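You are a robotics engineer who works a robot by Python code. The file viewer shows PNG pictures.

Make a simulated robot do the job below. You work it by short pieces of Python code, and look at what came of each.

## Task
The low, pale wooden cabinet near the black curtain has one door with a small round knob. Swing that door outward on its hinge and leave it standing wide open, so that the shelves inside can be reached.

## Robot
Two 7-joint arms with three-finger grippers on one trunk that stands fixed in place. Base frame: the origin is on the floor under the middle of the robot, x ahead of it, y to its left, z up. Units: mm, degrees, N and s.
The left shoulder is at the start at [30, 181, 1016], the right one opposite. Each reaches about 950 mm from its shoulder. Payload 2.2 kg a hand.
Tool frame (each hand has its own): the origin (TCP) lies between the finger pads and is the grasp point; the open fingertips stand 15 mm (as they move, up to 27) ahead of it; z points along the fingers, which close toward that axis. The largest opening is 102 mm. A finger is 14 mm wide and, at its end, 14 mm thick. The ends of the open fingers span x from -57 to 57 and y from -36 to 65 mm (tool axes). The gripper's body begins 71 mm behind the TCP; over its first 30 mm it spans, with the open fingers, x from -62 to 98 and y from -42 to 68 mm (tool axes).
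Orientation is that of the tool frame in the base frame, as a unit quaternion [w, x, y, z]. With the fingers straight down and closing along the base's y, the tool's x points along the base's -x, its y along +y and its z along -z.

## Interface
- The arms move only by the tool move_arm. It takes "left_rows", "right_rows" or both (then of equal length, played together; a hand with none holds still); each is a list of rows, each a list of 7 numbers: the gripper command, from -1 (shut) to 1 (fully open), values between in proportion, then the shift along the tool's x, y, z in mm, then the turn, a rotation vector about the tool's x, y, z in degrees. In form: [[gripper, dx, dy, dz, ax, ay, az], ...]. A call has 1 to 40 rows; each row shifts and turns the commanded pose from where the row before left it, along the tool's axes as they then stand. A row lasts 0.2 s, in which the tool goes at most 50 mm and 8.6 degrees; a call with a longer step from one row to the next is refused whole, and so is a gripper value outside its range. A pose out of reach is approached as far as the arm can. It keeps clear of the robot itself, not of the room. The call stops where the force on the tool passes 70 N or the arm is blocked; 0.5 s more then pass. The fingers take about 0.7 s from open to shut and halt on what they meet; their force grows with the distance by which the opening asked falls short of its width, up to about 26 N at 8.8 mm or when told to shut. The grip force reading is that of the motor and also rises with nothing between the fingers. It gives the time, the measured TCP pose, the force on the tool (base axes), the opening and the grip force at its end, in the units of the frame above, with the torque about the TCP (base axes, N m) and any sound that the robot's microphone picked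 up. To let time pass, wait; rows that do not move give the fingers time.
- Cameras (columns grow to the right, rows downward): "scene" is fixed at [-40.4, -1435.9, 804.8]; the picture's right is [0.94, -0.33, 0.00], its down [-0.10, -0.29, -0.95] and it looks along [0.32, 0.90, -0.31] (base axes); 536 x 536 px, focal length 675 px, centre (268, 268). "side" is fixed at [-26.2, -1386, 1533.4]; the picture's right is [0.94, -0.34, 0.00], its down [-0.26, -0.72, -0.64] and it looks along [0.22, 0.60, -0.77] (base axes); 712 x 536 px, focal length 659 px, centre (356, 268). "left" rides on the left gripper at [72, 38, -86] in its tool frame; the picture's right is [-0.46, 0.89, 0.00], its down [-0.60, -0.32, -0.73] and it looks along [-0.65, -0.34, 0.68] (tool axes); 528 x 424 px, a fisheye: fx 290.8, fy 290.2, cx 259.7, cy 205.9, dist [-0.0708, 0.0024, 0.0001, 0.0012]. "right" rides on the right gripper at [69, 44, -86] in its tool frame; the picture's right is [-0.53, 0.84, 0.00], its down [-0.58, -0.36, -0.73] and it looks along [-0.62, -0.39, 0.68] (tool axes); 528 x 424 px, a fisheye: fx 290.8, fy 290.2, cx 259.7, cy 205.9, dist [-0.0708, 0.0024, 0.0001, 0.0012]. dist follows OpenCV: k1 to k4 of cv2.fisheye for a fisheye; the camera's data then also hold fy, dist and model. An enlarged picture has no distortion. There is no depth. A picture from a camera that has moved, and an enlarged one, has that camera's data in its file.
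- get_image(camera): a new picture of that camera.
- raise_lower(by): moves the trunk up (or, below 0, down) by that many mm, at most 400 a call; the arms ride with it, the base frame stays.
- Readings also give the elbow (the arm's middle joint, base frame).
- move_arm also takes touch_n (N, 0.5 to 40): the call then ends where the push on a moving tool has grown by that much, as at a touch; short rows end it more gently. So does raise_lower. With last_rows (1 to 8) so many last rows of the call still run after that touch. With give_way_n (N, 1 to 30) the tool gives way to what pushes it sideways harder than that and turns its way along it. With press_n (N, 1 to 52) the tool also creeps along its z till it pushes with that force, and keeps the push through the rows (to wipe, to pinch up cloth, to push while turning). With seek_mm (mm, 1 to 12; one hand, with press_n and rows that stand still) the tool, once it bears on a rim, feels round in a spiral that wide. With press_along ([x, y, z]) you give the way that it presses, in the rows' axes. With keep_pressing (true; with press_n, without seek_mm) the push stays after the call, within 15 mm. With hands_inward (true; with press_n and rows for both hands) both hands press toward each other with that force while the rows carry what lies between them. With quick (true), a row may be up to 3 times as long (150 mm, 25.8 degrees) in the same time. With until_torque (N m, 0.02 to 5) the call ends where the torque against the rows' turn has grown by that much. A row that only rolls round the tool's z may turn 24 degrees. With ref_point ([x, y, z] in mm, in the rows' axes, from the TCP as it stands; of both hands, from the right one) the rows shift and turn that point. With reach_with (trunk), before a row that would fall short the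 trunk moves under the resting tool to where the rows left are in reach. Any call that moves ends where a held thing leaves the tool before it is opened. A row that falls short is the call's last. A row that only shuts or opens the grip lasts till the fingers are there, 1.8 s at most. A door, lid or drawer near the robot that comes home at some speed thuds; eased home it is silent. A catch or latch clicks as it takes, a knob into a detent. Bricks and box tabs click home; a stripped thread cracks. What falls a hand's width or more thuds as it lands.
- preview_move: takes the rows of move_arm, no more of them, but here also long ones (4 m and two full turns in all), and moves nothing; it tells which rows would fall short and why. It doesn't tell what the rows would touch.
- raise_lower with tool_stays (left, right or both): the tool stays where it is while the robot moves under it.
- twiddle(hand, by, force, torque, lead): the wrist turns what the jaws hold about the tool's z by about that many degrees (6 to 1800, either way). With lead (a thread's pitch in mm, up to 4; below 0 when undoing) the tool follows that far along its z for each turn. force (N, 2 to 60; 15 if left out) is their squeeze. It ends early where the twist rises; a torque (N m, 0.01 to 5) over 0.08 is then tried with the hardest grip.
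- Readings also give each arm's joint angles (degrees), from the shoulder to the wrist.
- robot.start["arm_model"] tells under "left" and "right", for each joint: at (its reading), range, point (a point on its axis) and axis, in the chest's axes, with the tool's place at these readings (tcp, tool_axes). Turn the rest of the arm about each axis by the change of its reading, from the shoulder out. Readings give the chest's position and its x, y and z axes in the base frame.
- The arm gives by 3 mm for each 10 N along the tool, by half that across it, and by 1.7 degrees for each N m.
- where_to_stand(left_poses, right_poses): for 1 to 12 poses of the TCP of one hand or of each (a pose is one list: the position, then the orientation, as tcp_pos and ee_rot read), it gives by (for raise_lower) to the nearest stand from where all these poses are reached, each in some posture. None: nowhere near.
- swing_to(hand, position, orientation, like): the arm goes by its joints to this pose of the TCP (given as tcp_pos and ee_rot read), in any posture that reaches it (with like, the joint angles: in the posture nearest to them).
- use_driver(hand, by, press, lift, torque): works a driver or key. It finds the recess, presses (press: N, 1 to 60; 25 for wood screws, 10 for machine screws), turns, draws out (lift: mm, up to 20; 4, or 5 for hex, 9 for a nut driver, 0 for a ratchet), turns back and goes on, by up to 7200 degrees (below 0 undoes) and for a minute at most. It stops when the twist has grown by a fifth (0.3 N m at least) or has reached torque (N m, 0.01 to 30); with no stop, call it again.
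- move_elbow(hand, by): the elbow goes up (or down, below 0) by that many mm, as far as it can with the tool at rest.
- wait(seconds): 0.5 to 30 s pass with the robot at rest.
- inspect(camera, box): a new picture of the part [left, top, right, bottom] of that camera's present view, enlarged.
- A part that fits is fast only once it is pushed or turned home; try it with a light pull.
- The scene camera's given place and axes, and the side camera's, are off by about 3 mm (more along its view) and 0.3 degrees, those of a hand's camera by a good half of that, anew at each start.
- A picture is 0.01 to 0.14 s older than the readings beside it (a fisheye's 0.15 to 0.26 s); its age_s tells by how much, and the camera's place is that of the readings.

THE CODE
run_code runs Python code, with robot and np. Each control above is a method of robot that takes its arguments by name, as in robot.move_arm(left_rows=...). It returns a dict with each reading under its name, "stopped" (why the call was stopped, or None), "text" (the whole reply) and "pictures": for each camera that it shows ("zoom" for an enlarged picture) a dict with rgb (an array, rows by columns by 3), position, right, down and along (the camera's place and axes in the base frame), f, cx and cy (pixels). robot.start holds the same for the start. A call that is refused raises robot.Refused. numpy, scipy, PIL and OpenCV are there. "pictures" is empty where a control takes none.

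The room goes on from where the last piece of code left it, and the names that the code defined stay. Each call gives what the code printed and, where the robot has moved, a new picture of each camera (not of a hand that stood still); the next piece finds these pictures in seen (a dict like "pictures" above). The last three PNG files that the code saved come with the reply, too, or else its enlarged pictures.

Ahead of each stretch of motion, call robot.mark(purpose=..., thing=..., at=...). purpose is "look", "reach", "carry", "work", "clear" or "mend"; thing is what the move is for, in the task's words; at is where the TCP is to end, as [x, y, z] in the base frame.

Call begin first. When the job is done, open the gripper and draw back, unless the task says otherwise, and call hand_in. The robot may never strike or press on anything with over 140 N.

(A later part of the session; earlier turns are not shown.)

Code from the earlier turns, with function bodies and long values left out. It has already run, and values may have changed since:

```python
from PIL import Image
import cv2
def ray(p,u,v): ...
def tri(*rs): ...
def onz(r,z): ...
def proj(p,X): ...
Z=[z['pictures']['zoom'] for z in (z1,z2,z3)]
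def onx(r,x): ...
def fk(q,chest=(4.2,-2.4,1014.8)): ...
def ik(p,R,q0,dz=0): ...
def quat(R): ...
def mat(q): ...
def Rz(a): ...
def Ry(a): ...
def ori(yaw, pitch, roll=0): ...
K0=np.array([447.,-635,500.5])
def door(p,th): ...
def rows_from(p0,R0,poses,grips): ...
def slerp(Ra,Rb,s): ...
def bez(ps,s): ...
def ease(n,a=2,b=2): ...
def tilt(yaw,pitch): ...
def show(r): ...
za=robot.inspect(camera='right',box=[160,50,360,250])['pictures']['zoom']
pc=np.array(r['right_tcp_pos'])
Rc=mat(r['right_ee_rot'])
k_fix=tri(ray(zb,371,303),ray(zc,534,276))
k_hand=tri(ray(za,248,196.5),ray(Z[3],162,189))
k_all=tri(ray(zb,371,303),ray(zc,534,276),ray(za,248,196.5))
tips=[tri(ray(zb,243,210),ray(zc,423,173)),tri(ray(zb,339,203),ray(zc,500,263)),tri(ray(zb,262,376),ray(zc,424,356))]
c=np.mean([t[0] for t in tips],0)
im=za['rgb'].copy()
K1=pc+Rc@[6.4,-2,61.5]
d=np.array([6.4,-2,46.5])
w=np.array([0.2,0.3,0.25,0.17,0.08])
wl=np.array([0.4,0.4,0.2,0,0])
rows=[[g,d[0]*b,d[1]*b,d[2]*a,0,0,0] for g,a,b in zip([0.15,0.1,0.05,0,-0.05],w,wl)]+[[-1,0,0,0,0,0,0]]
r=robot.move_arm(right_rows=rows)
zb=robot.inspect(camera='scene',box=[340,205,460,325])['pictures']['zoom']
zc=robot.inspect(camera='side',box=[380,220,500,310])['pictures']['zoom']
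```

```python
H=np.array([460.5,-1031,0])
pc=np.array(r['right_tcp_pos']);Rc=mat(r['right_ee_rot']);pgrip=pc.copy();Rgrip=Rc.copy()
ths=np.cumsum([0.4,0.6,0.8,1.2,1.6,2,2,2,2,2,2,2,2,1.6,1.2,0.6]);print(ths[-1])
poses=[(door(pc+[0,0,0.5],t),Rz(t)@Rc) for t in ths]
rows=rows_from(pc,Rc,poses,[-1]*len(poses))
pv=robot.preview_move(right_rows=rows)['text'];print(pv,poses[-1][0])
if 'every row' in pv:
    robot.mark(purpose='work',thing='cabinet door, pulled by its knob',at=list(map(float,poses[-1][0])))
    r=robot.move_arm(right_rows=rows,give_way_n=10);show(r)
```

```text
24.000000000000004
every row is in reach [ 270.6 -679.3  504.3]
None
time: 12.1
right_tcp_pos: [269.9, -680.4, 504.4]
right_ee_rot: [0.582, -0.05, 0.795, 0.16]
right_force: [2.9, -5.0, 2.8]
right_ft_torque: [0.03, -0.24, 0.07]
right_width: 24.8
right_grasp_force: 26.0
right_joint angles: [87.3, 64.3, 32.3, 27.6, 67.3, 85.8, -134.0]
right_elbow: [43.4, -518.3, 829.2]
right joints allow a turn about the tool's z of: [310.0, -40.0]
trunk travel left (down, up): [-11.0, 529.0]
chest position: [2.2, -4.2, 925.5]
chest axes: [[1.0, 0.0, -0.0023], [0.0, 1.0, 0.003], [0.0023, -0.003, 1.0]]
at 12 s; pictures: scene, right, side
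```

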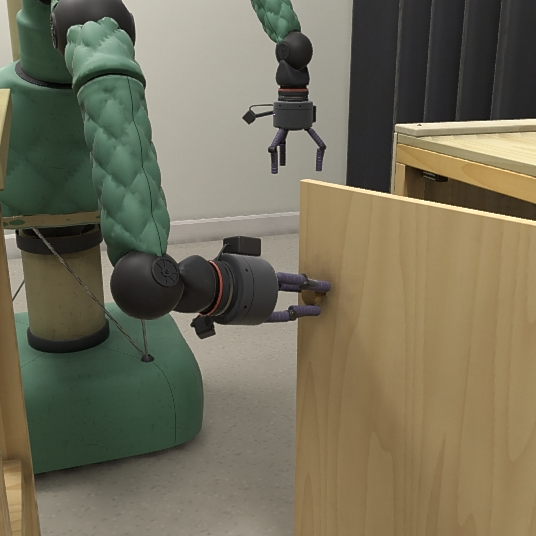

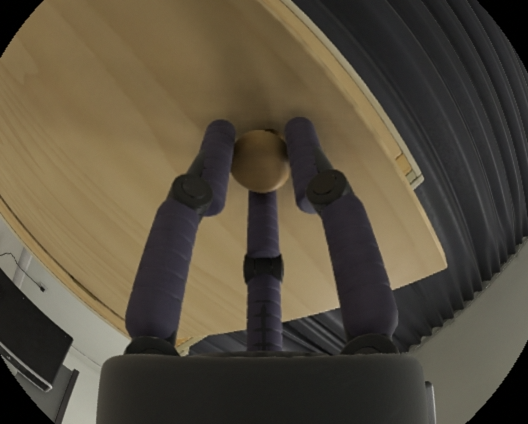

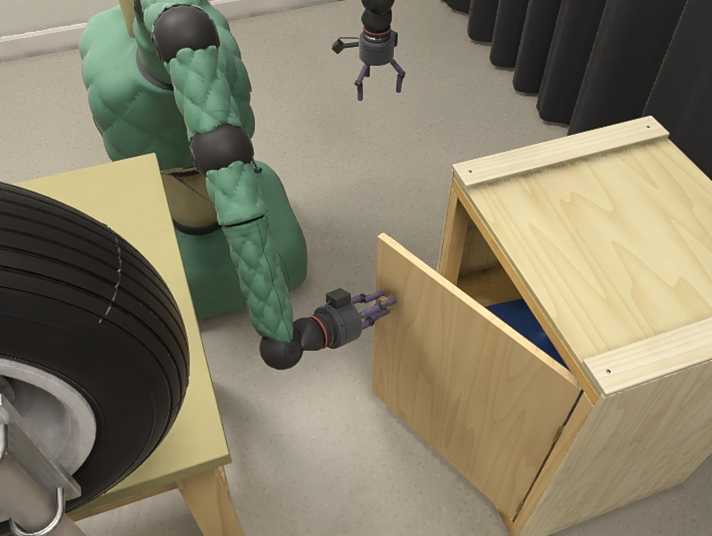

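```python
from scipy.interpolate import CubicSpline
zc=robot.inspect(camera='side',box=[350,215,470,305])['pictures']['zoom']
def todoor(p,th): return Rz(-th)@(np.array(p)-H)
def fromdoor(p,th): return H+Rz(th)@np.array(p,float)
c=tri(ray(seen['scene'],301,181),ray(seen['side'],378,237),ray(seen['right'],447,267));print(c,todoor(c[0],24))
print(todoor(onz(ray(seen['side'],385,233),c[0][2]),24),todoor(onz(ray(seen['side'],378,237),c[0][2]),24))
def handpts(w):
    pts=[];rr=max(w/2+7,8)
    for a in np.radians([90,210,330]):
        u=np.array([np.cos(a),np.sin(a),0])
        for z in (22,10,0,-15): pts.append((u*rr+[0,0,z],7))
        pts.append((u*(rr+7)+[0,0,-22],9));pts.append((u*(rr+32)/2+[0,0,-46],8))
    for a in np.radians(np.arange(0,360,30)):
        for z in (-76,-105,-135): pts.append((np.array([44*np.cos(a),44*np.sin(a),z]),6))
    pts+= [(np.array([72,46,-90.]),26),(np.array([-50,35,-105.]),32)]
    return np.array([p for p,_ in pts]),np.array([x for _,x in pts])
def boxd(P_,lo_,hi_):
    d=np.maximum(np.array(lo_)-P_,P_-np.array(hi_));return np.linalg.norm(np.maximum(d,0),axis=1)+np.minimum(d.max(1),0)
def clear(p,R,w,th):
    Q,rad=handpts(w);W=Q@R.T+p;D=(W-H)@Rz(th)
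    dd=boxd(D,[5,0,70],[23,445,642])-rad
    return [round(float(x)) for x in (dd.min(),dd[18:].min(),(boxd(D,[-22,383,484],[-10,412,513])-rad).min(),(boxd(W,[462,-1075,0],[900,-550,702])-rad).min())]
pc=np.array(r['right_tcp_pos']);Rc=mat(r['right_ee_rot'])
def pushpose(th,gap=0):
    s=(th-24)/(96-24)
    R=tilt(-80-5*s,80-38*s)@Rz(12-24*s)
    tip=fromdoor([23+15+gap,365,612],th);p=tip-27*R[:,2]
    Q,rad=handpts(0);D=((Q@R.T+p)-H)@Rz(th)
    m=(boxd(D,[-100,0,70],[23,445,642])-rad).min()
    return p-(m-gap)*Rz(th)[:,0],R
pe,Re=pushpose(24,14);print(todoor(pc,24),todoor(pe,24))
wp=np.array([todoor(pc,24),[-54,400,511],[-66,398,560],[-56,390,645],[-20,380,692],[25,372,696],[52,367,672],todoor(pe,24)])
L=np.r_[0,np.cumsum(np.linalg.norm(np.diff(wp,axis=0),axis=1))];cs=CubicSpline(L,wp,bc_type='natural');print(L)
ss=np.cumsum([10,16,22,27,29,29,29,29,27,25,23,21,18,12]);ss=ss/ss[-1]*L[-1]
rs=[0,0,0.05,0.14,0.245,0.35,0.455,0.56,0.665,0.77,0.87,0.95,1,1]
gs=[-0.15,-0.15,-0.3,-0.6,-0.9,-1,-1,-1,-1,-1,-1,-1,-1,-1]
poses=[(fromdoor(cs(s),24),slerp(Rc,Re,a)) for s,a in zip(ss,rs)]
q=np.array(r['right_joint angles'])
for i,(p,R) in enumerate(poses):
    q,e,pts=ik(p,R,q,-90);print(todoor(p,24),clear(p,R,44 if i<6 else 2,24),q,round(e),pts[5])
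rowsT=[[-0.15,0,0,0,0,0,0]]+rows_from(pc,Rc,poses,gs);print(np.abs(np.array(rowsT)).max(0))
pp=[pushpose(t) for t in range(24,101,6)]
for t,(p,R) in zip(range(24,101,6),pp):
    q,e,pts=ik(p,R,q,-90);print(t,p,clear(p,R,0,t),q,round(e),pts[3],pts[5])
print(robot.preview_move(right_rows=rowsT+rows_from(pe,Re,pp,[-1]*len(pp)))['text'])
Image.fromarray(zc['rgb']).save('z0.png')
```

```text
(array([ 290.2, -627. ,  642. ]), [2.1, 0.8, 1.6]) [  8.7 438.3 642. ]
[ 24.3 436.6 642. ] [  7.9 438.4 642. ]
[-31.5 397.8 504.4] [ 52.9 369.5 638.6]
[  0.   23.5  74.  160.  220.  265.9 302.4 335.9]
[-42.6 399.  506.4] [15, 99, 3, 164] [  88.2   65.7   30.8   26.6   66.5   87.  -133.1] 0 [  51.3 -755.4  568.3]
[-56.7 400.2 513.3] [29, 113, 10, 177] [  89.4   65.1   30.6   26.8   65.9   88.1 -132.9] 0 [  38.  -760.1  575.2]
[-65.  399.7 533.8] [37, 115, 22, 184] [  89.8   56.4   35.3   31.9   64.5   84.4 -133.5] 0 [  33.4 -758.5  609.6]
[-66.  397.6 566.1] [38, 106, 35, 183] [  89.1   43.4   41.    40.3   62.8   76.9 -133. ] 0 [  40.9 -750.8  666.2]
[-65.1 395.2 598.1] [37, 104, 58, 181] [  87.6   31.5   44.8   48.3   60.4   68.4 -130.3] 0 [  55.2 -740.4  724.8]
[-61.2 392.3 627.3] [33, 105, 83, 176] [  85.4   21.8   46.7   55.    57.1   60.1 -125.5] 0 [  76.4 -728.9  778.3]
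[-51.4 388.3 655.8] [32, 109, 116, 180] [  81.9   13.9   46.9   60.8   51.9   51.9 -117.9] 0 [ 106.8 -715.9  828.2]
[-33.9 383.1 681.4] [25, 115, 139, 164] [  77.     8.4   45.4   65.8   43.5   43.9 -106.3] 0 [ 147.9 -701.   872.1]
[ -9.9 378.1 696.3] [27, 109, 154, 142] [ 70.9   6.1  43.   69.3  30.5  36.9 -89.8] 0 [ 197.5 -683.7  901.6]
[ 16.6 373.5 698.2] [26, 101, 158, 118] [ 64.3   6.7  41.2  70.   12.2  32.8 -68. ] 0 [ 251.3 -665.7  914.2]
[ 39.5 369.2 688. ] [19, 90, 153, 94] [ 58.7   9.   41.8  67.   -6.8  33.4 -46.1] 0 [ 302.  -650.2  910.4]
[ 52.6 367.  670.4] [16, 77, 141, 61] [ 55.2  12.3  42.9  63.2 -19.6  36.1 -31.7] 0 [ 337.8 -639.6  895.3]
[ 54.3 368.  651.8] [15, 62, 124, 38] [ 53.8  14.8  43.9  60.7 -26.2  37.6 -24.5] 0 [ 353.5 -633.7  876.9]
[ 52.9 369.5 638.6] [14, 49, 111, 31] [ 54.2  15.8  44.5  60.4 -26.7  36.4 -24.1] 0 [ 351.6 -632.8  863.6]
[ 1.  30.1  9.4 19.2  3.7  7.1  1. ]
24 [ 345.7 -677.6  638.6] [0, 49, 106, 42] [ 55.7  15.2  44.5  61.1 -26.   35.7 -25.9] 0 [ 160.4 -442.6 1088.7] [ 338.8 -638.5  863.6]
30 [ 309.4 -690.1  638.3] [0, 47, 106, 75] [ 59.2  11.1  47.1  64.5 -29.2  30.4 -27.7] 0 [ 141.2 -440.6 1097.6] [ 300.7 -638.8  860.8]
36 [ 274.8 -706.4  637.9] [0, 45, 106, 109] [ 62.9   8.4  48.9  66.6 -32.   25.5 -30.1] 0 [ 124.3 -440.3 1102.4] [ 264.5 -643.   857.2]
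42 [ 242.1 -726.3  637.5] [0, 45, 106, 142] [ 66.8   7.1  49.8  67.5 -34.3  21.  -32.9] 0 [ 109.9 -442.4 1103.5] [ 230.5 -651.   852.9]
48 [ 211.9 -749.7  636.9] [0, 46, 106, 173] [ 70.6   7.2  49.8  67.5 -36.   16.9 -36.3] 0 [  97.6 -447.4 1101.3] [ 199.1 -662.6  847.8]
54 [ 184.4 -776.1  636.3] [0, 50, 106, 201] [ 74.2   8.9  48.6  66.7 -36.9  13.1 -40.1] 0 [  87.2 -455.5 1096.1] [ 170.7 -677.5  842. ]
60 [ 160.  -805.5  635.6] [0, 54, 106, 226] [ 77.4  12.   45.9  65.6 -37.    9.7 -44.2] 0 [  78.3 -466.7 1088.3] [ 145.6 -695.6  835.5]
66 [ 139.1 -837.3  634.9] [0, 59, 106, 249] [ 80.1  16.6  41.6  64.4 -36.7   6.7 -48.4] 0 [  70.7 -480.9 1078.2] [ 124.1 -716.6  828.3]
72 [ 121.8 -871.3  634. ] [0, 65, 105, 267] [ 82.3  22.8  35.2  63.4 -36.1   4.2 -52.4] 0 [  64.4 -497.4 1065.9] [ 106.4 -740.   820.4]
78 [ 108.3 -906.9  633.1] [0, 70, 104, 282] [ 84.   30.5  26.4  62.9 -35.6   2.1 -55.9] 0 [  59.5 -515.3 1051. ] [  92.9 -765.5  812. ]
84 [  98.9 -943.9  632.2] [0, 74, 104, 293] [ 85.1  40.4  13.8  63.6 -35.6   0.7 -58.6] 0 [  56.  -533.6 1033. ] [  83.5 -792.8  802.9]
90 [  93.7 -981.7  631.1] [0, 78, 103, 299] [ 85.8  47.7   9.3  56.3  -0.4   1.9 -96.2] 0 [  54.2 -544.6 1002.2] [  78.6 -821.3  793.2]
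96 [   92.7 -1019.9   630.1] [0, 82, 102, 301] [ 86.   56.3   5.   45.9   0.4   4.9 -99.2] 0 [  54.3 -553.2  961.2] [  77.9 -850.8  783. ]
every row is in reach
at 12 s; pictures: scene, side, z0.png
```

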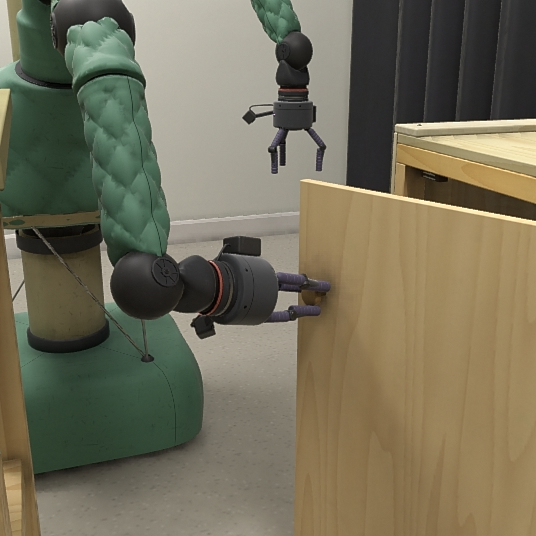

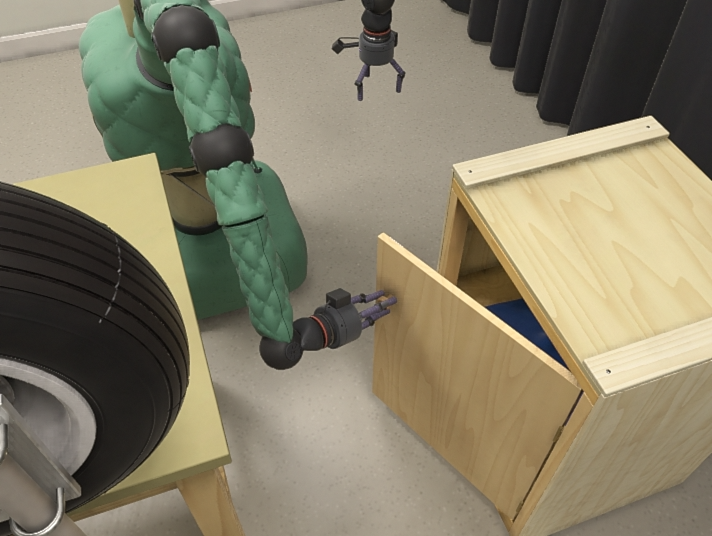

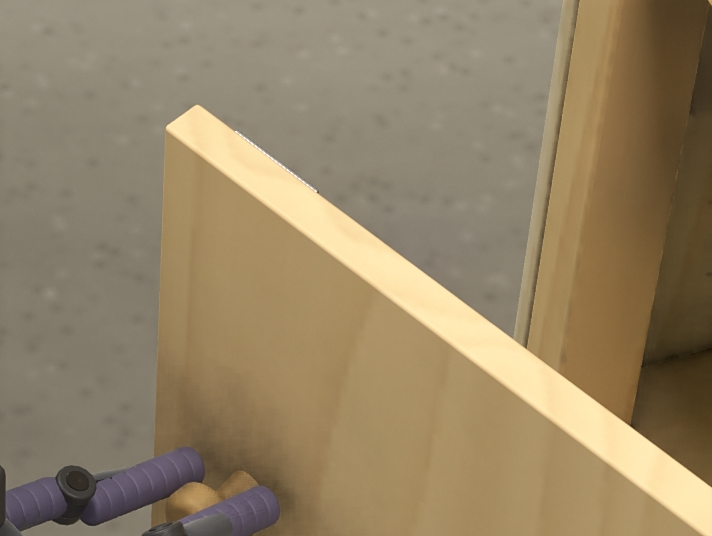

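```python
def pushpose(th,gap=0):
    s=(th-24)/(96-24)
    R=tilt(-80-5*s,78-24*s-11*s*s)@Rz(12-24*s)
    tip=fromdoor([23+15+gap,358,612],th);p=tip-27*R[:,2]
    Q,rad=handpts(0);D=((Q@R.T+p)-H)@Rz(th)
    m=(boxd(D,[-100,0,70],[23,445,642])-rad).min()
    return p-(m-gap)*Rz(th)[:,0],R
pe,Re=pushpose(24,14)
wp=np.array([todoor(pc,24),[-54,400,511],[-62,398,560],[-53,388,645],[-19,376,692],[25,366,696],[52,361,672],todoor(pe,24)])
L=np.r_[0,np.cumsum(np.linalg.norm(np.diff(wp,axis=0),axis=1))];cs=CubicSpline(L,wp,bc_type='natural')
ss=np.cumsum([10,16,22,27,29,29,29,29,27,25,23,21,18,12]);ss=ss/ss[-1]*L[-1]
poses=[(fromdoor(cs(s),24),slerp(Rc,Re,a)) for s,a in zip(ss,rs)]
print([clear(p,R,44 if i<6 else 2,24) for i,(p,R) in enumerate(poses)])
rowsT=[[-0.15,0,0,0,0,0,0]]+rows_from(pc,Rc,poses,gs)
pp=[pushpose(t) for t in range(24,101,6)]
pv=robot.preview_move(right_rows=rowsT+rows_from(pe,Re,pp,[-1]*len(pp)))['text'];print(pv)
if 'every row' in pv:
    robot.mark(purpose='reach',thing='inner face of the cabinet door',at=list(map(float,pe)))
    r=robot.move_arm(right_rows=rowsT);show(r)
```

```text
[[15, 99, 3, 164], [29, 113, 10, 177], [35, 113, 21, 182], [33, 102, 31, 179], [32, 99, 56, 176], [29, 102, 81, 172], [30, 106, 116, 177], [24, 113, 139, 161], [27, 107, 154, 139], [26, 97, 158, 115], [19, 87, 154, 91], [16, 74, 141, 58], [15, 58, 125, 36], [14, 46, 113, 28]]
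every row is in reach
None
time: 17.3
right_tcp_pos: [363.2, -676.6, 637.6]
right_ee_rot: [0.025, 0.105, 0.989, -0.101]
right_force: [-0.6, -0.2, -0.5]
right_ft_torque: [-0.01, 0.01, -0.03]
right_width: 0.0
right_grasp_force: 25.9
right_joint angles: [53.7, 19.1, 36.3, 68.0, -32.0, 33.0, -18.4]
right_elbow: [169.1, -447.1, 1097.2]
right joints allow a turn about the tool's z of: [200.0, -150.0]
trunk travel left (down, up): [-11.0, 529.0]
chest position: [2.8, -3.7, 925.9]
chest axes: [[1.0, 0.0001, -0.0029], [-0.0001, 1.0, 0.0025], [0.0029, -0.0025, 1.0]]
at 17 s; pictures: scene, right, side
```

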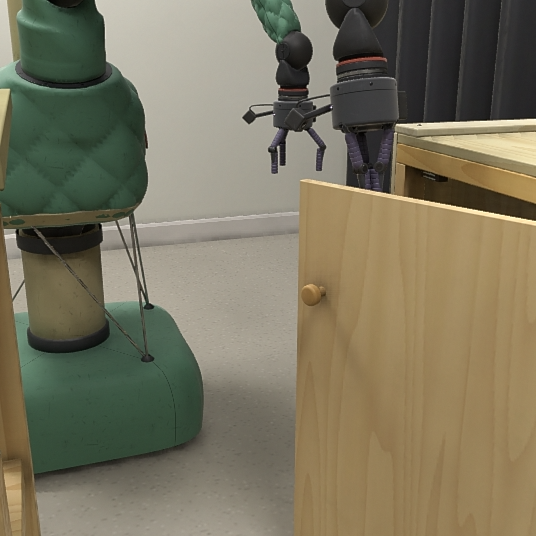

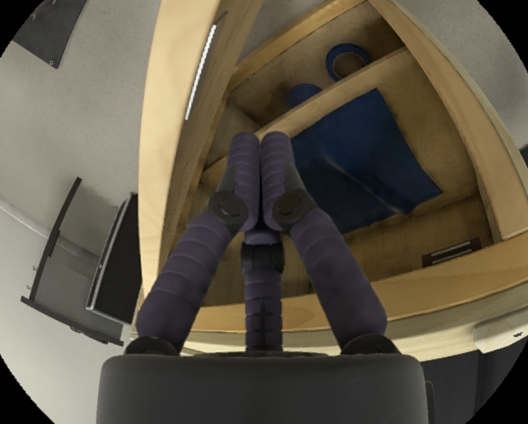

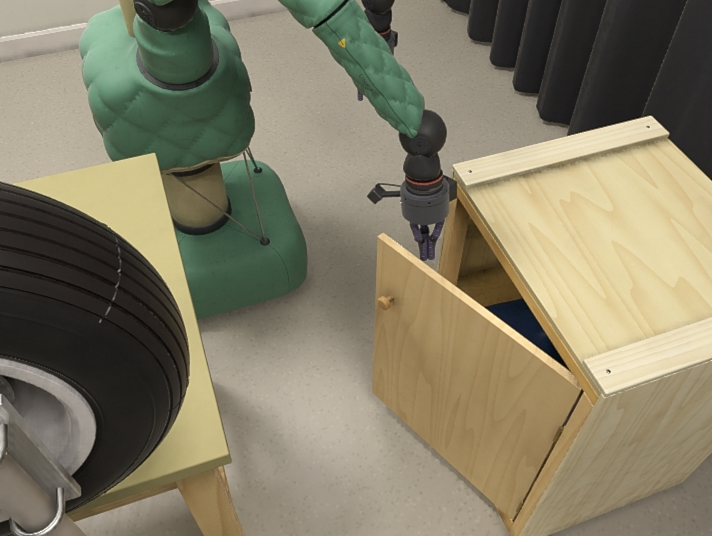

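```python
pc=np.array(r['right_tcp_pos']);Rc=mat(r['right_ee_rot'])
st=np.array([1.1,1.0,1.0,1.4,1.9,2.4]+[2.9]*15+[2.7,2.4,2.1,1.7,1.3,0.9,0.6])
ths=22+np.cumsum(st);print(ths[-1],len(ths))
poses=[pushpose(t) for t in ths]
rows=rows_from(pc,Rc,poses,[-1]*len(poses));print(np.array(rows[:3]),np.abs(np.array(rows)).max(0))
pv=robot.preview_move(right_rows=rows)['text'];print(pv)
if 'every row' in pv:
    robot.mark(purpose='work',thing='cabinet door, swung wide open',at=list(map(float,poses[-1][0])))
    r=robot.move_arm(right_rows=rows);show(r)
```

```text
85.99999999999999 28
[[-1.   8.1 -6.9 -0.1 -0.4 -0.3  0.2]
 [-1.   5.5 -3.   0.2  0.3 -0.1 -0.3]
 [-1.   5.5 -3.   0.2  0.3 -0.1 -0.3]] [ 1.  15.  13.4  8.8  1.6  0.3  1. ]
every row is in reach
None
time: 23.6
right_tcp_pos: [102.6, -955.7, 629.4]
right_ee_rot: [0.01, -0.07, 0.935, -0.347]
right_force: [0.2, -0.1, 0.8]
right_ft_torque: [0.0, 0.02, 0.02]
right_width: 0.0
right_grasp_force: 25.8
right_joint angles: [85.0, 47.5, 1.6, 67.3, -7.6, 2.9, -86.9]
right_elbow: [56.1, -544.0, 1029.1]
right joints allow a turn about the tool's z of: [260.0, -90.0]
trunk travel left (down, up): [-11.0, 529.0]
chest position: [1.9, -3.4, 927.0]
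chest axes: [[1.0, 0.0, -0.0022], [0.0, 1.0, 0.0032], [0.0022, -0.0032, 1.0]]
at 24 s; pictures: scene, right, side
```

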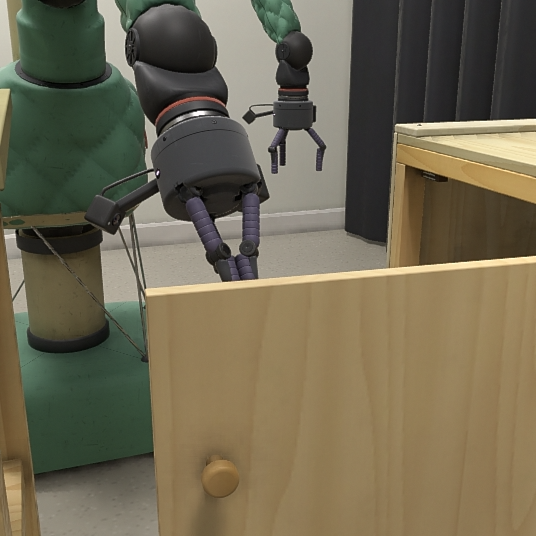

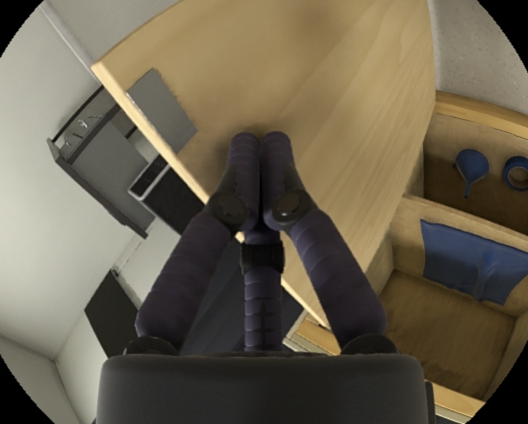

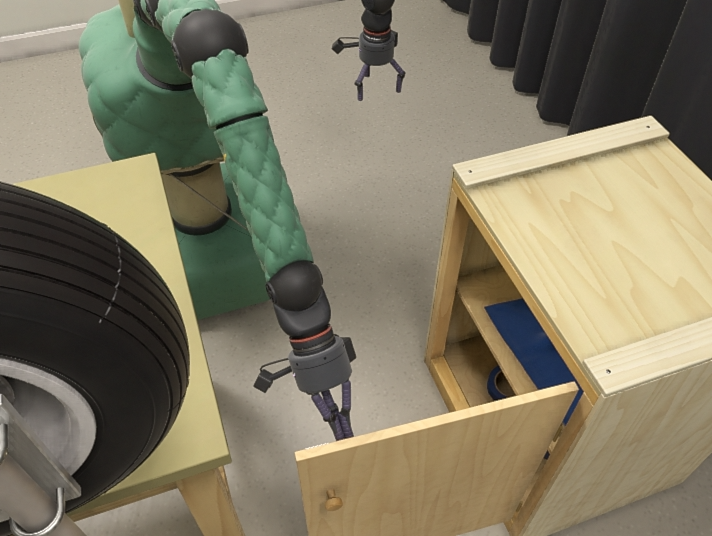

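```python
c=tri(ray(seen['scene'],147,296),ray(seen['side'],297,461));print(c, np.degrees(np.arctan2(-(c[0]-H)[0],(c[0]-H)[1]))+1)
pc=np.array(r['right_tcp_pos']);Rc=mat(r['right_ee_rot'])
ths=np.linspace(86,98,17)[1:]
poses=[pushpose(t) for t in ths]
rows=rows_from(pc,Rc,poses,[-1]*len(poses))
pv=robot.preview_move(right_rows=rows)['text'];print(pv)
if 'every row' in pv:
    robot.mark(purpose='work',thing='cabinet door, swung wide open',at=list(map(float,poses[-1][0])))
    r=robot.move_arm(right_rows=rows,touch_n=6);show(r)
```

```text
(array([  27.4, -990.6,  641. ]), [0.5, 0.5]) 85.67081386161107
every row is in reach
None
time: 27.4
right_tcp_pos: [98.6, -1032.1, 630.4]
right_ee_rot: [-0.011, -0.104, 0.906, -0.411]
right_force: [0.5, 0.3, -0.2]
right_ft_torque: [-0.01, -0.01, -0.02]
right_width: 0.0
right_grasp_force: 26.1
right_joint angles: [85.6, 62.1, -4.4, 47.8, -3.0, 5.8, -96.6]
right_elbow: [56.6, -555.6, 956.9]
right joints allow a turn about the tool's z of: [270.0, -80.0]
trunk travel left (down, up): [-11.0, 529.0]
chest position: [1.9, -3.5, 927.0]
chest axes: [[1.0, 0.0, -0.0022], [0.0, 1.0, 0.0034], [0.0022, -0.0034, 1.0]]
at 27 s; pictures: scene, right, side
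```

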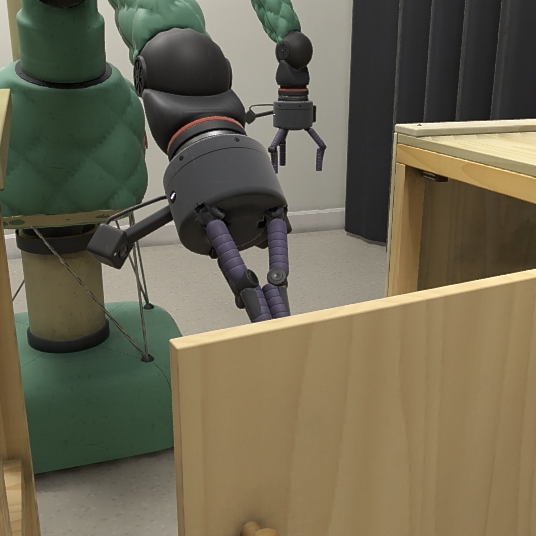

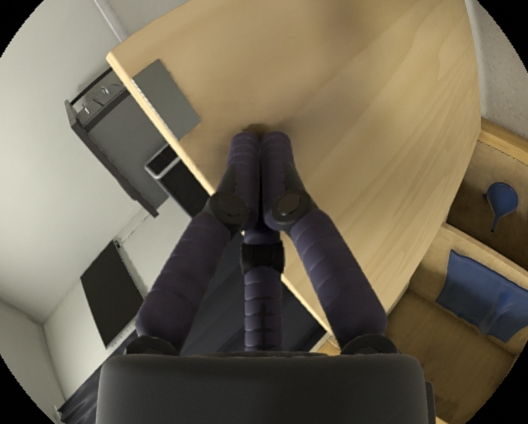

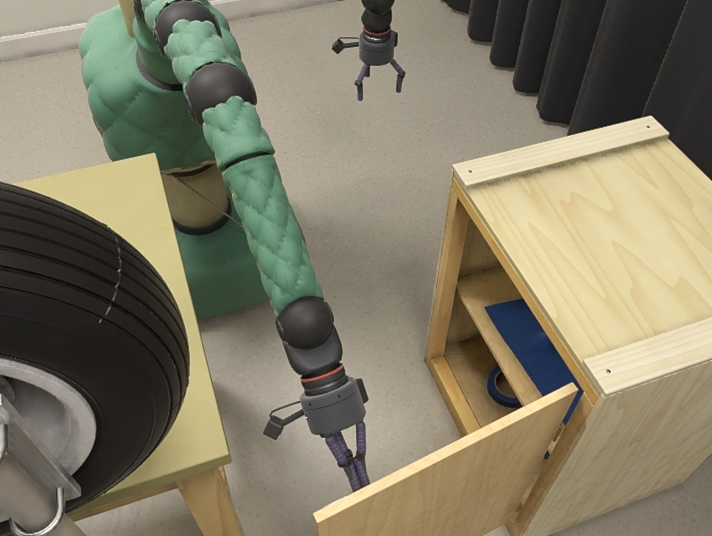

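```python
before={k:v['rgb'].copy() for k,v in seen.items()}
pc=np.array(r['right_tcp_pos']);Rc=mat(r['right_ee_rot'])
pf=np.array([170.,-810,725]);Rf=tilt(-78,62)@Rz(-6)
n=10
poses=[(bez([pc,pc+[10,100,45],pf],s),slerp(Rc,Rf,s)) for s in ease(n)]
rows=rows_from(pc,Rc,poses,[-1,-1,-1,-0.6,-0.2,0.2,0.6,1,1,1])
pv=robot.preview_move(right_rows=rows)['text'];print(pv)
if 'every row' in pv:
    robot.mark(purpose='clear',thing='cabinet door',at=list(map(float,pf)))
    r=robot.move_arm(right_rows=rows);show(r)
c=tri(ray(seen['scene'],176,349),ray(seen['side'],317,522));print(c, np.degrees(np.arctan2(-(c[0]-H)[0],(c[0]-H)[1]))+1)
```

```text
every row is in reach
None
time: 30.1
right_tcp_pos: [170.1, -811.8, 725.1]
right_ee_rot: [0.039, -0.048, 0.969, -0.239]
right_force: [0.0, 0.0, -0.6]
right_ft_torque: [-0.01, -0.01, 0.0]
right_width: 99.4
right_grasp_force: 0.0
right_joint angles: [76.7, 19.4, 9.5, 91.2, -18.8, 12.7, -66.9]
right_elbow: [73.8, -464.4, 1169.2]
right joints allow a turn about the tool's z of: [240.0, -100.0]
trunk travel left (down, up): [-11.0, 529.0]
chest position: [2.1, -2.9, 927.0]
chest axes: [[1.0, 0.0, -0.0024], [0.0, 1.0, 0.0027], [0.0024, -0.0027, 1.0]]
(array([   28.4, -1081.2,   639.8]), [0.5, 0.5]) 97.62673370884387
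at 30 s; pictures: scene, right, side
```

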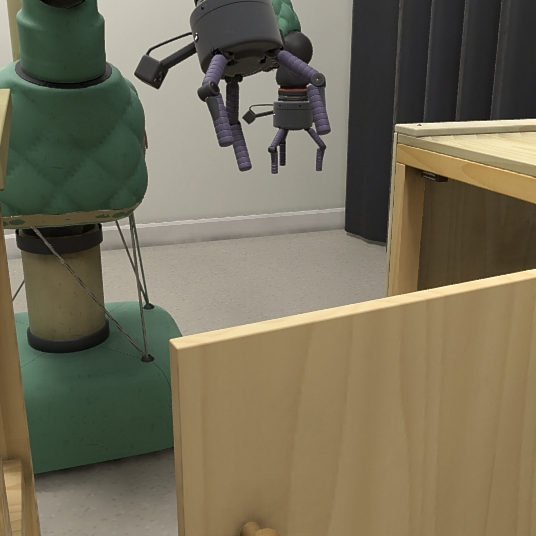

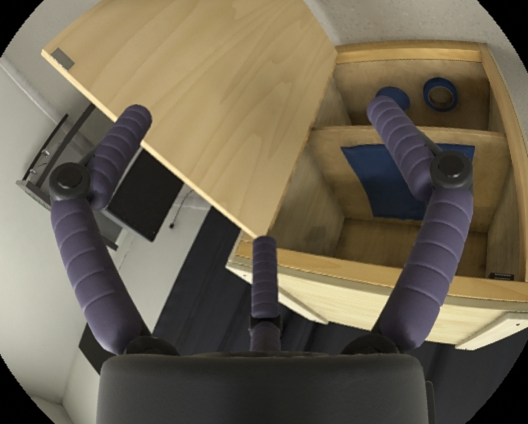

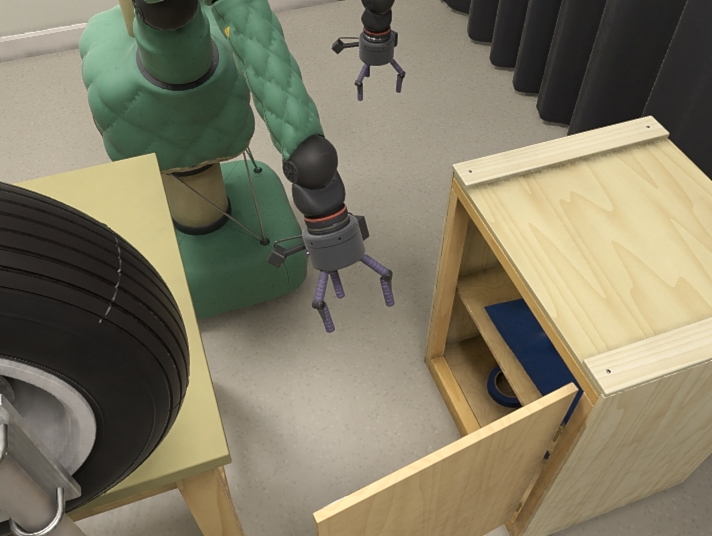

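Request:
hand_in()

```text
Handed in.
```

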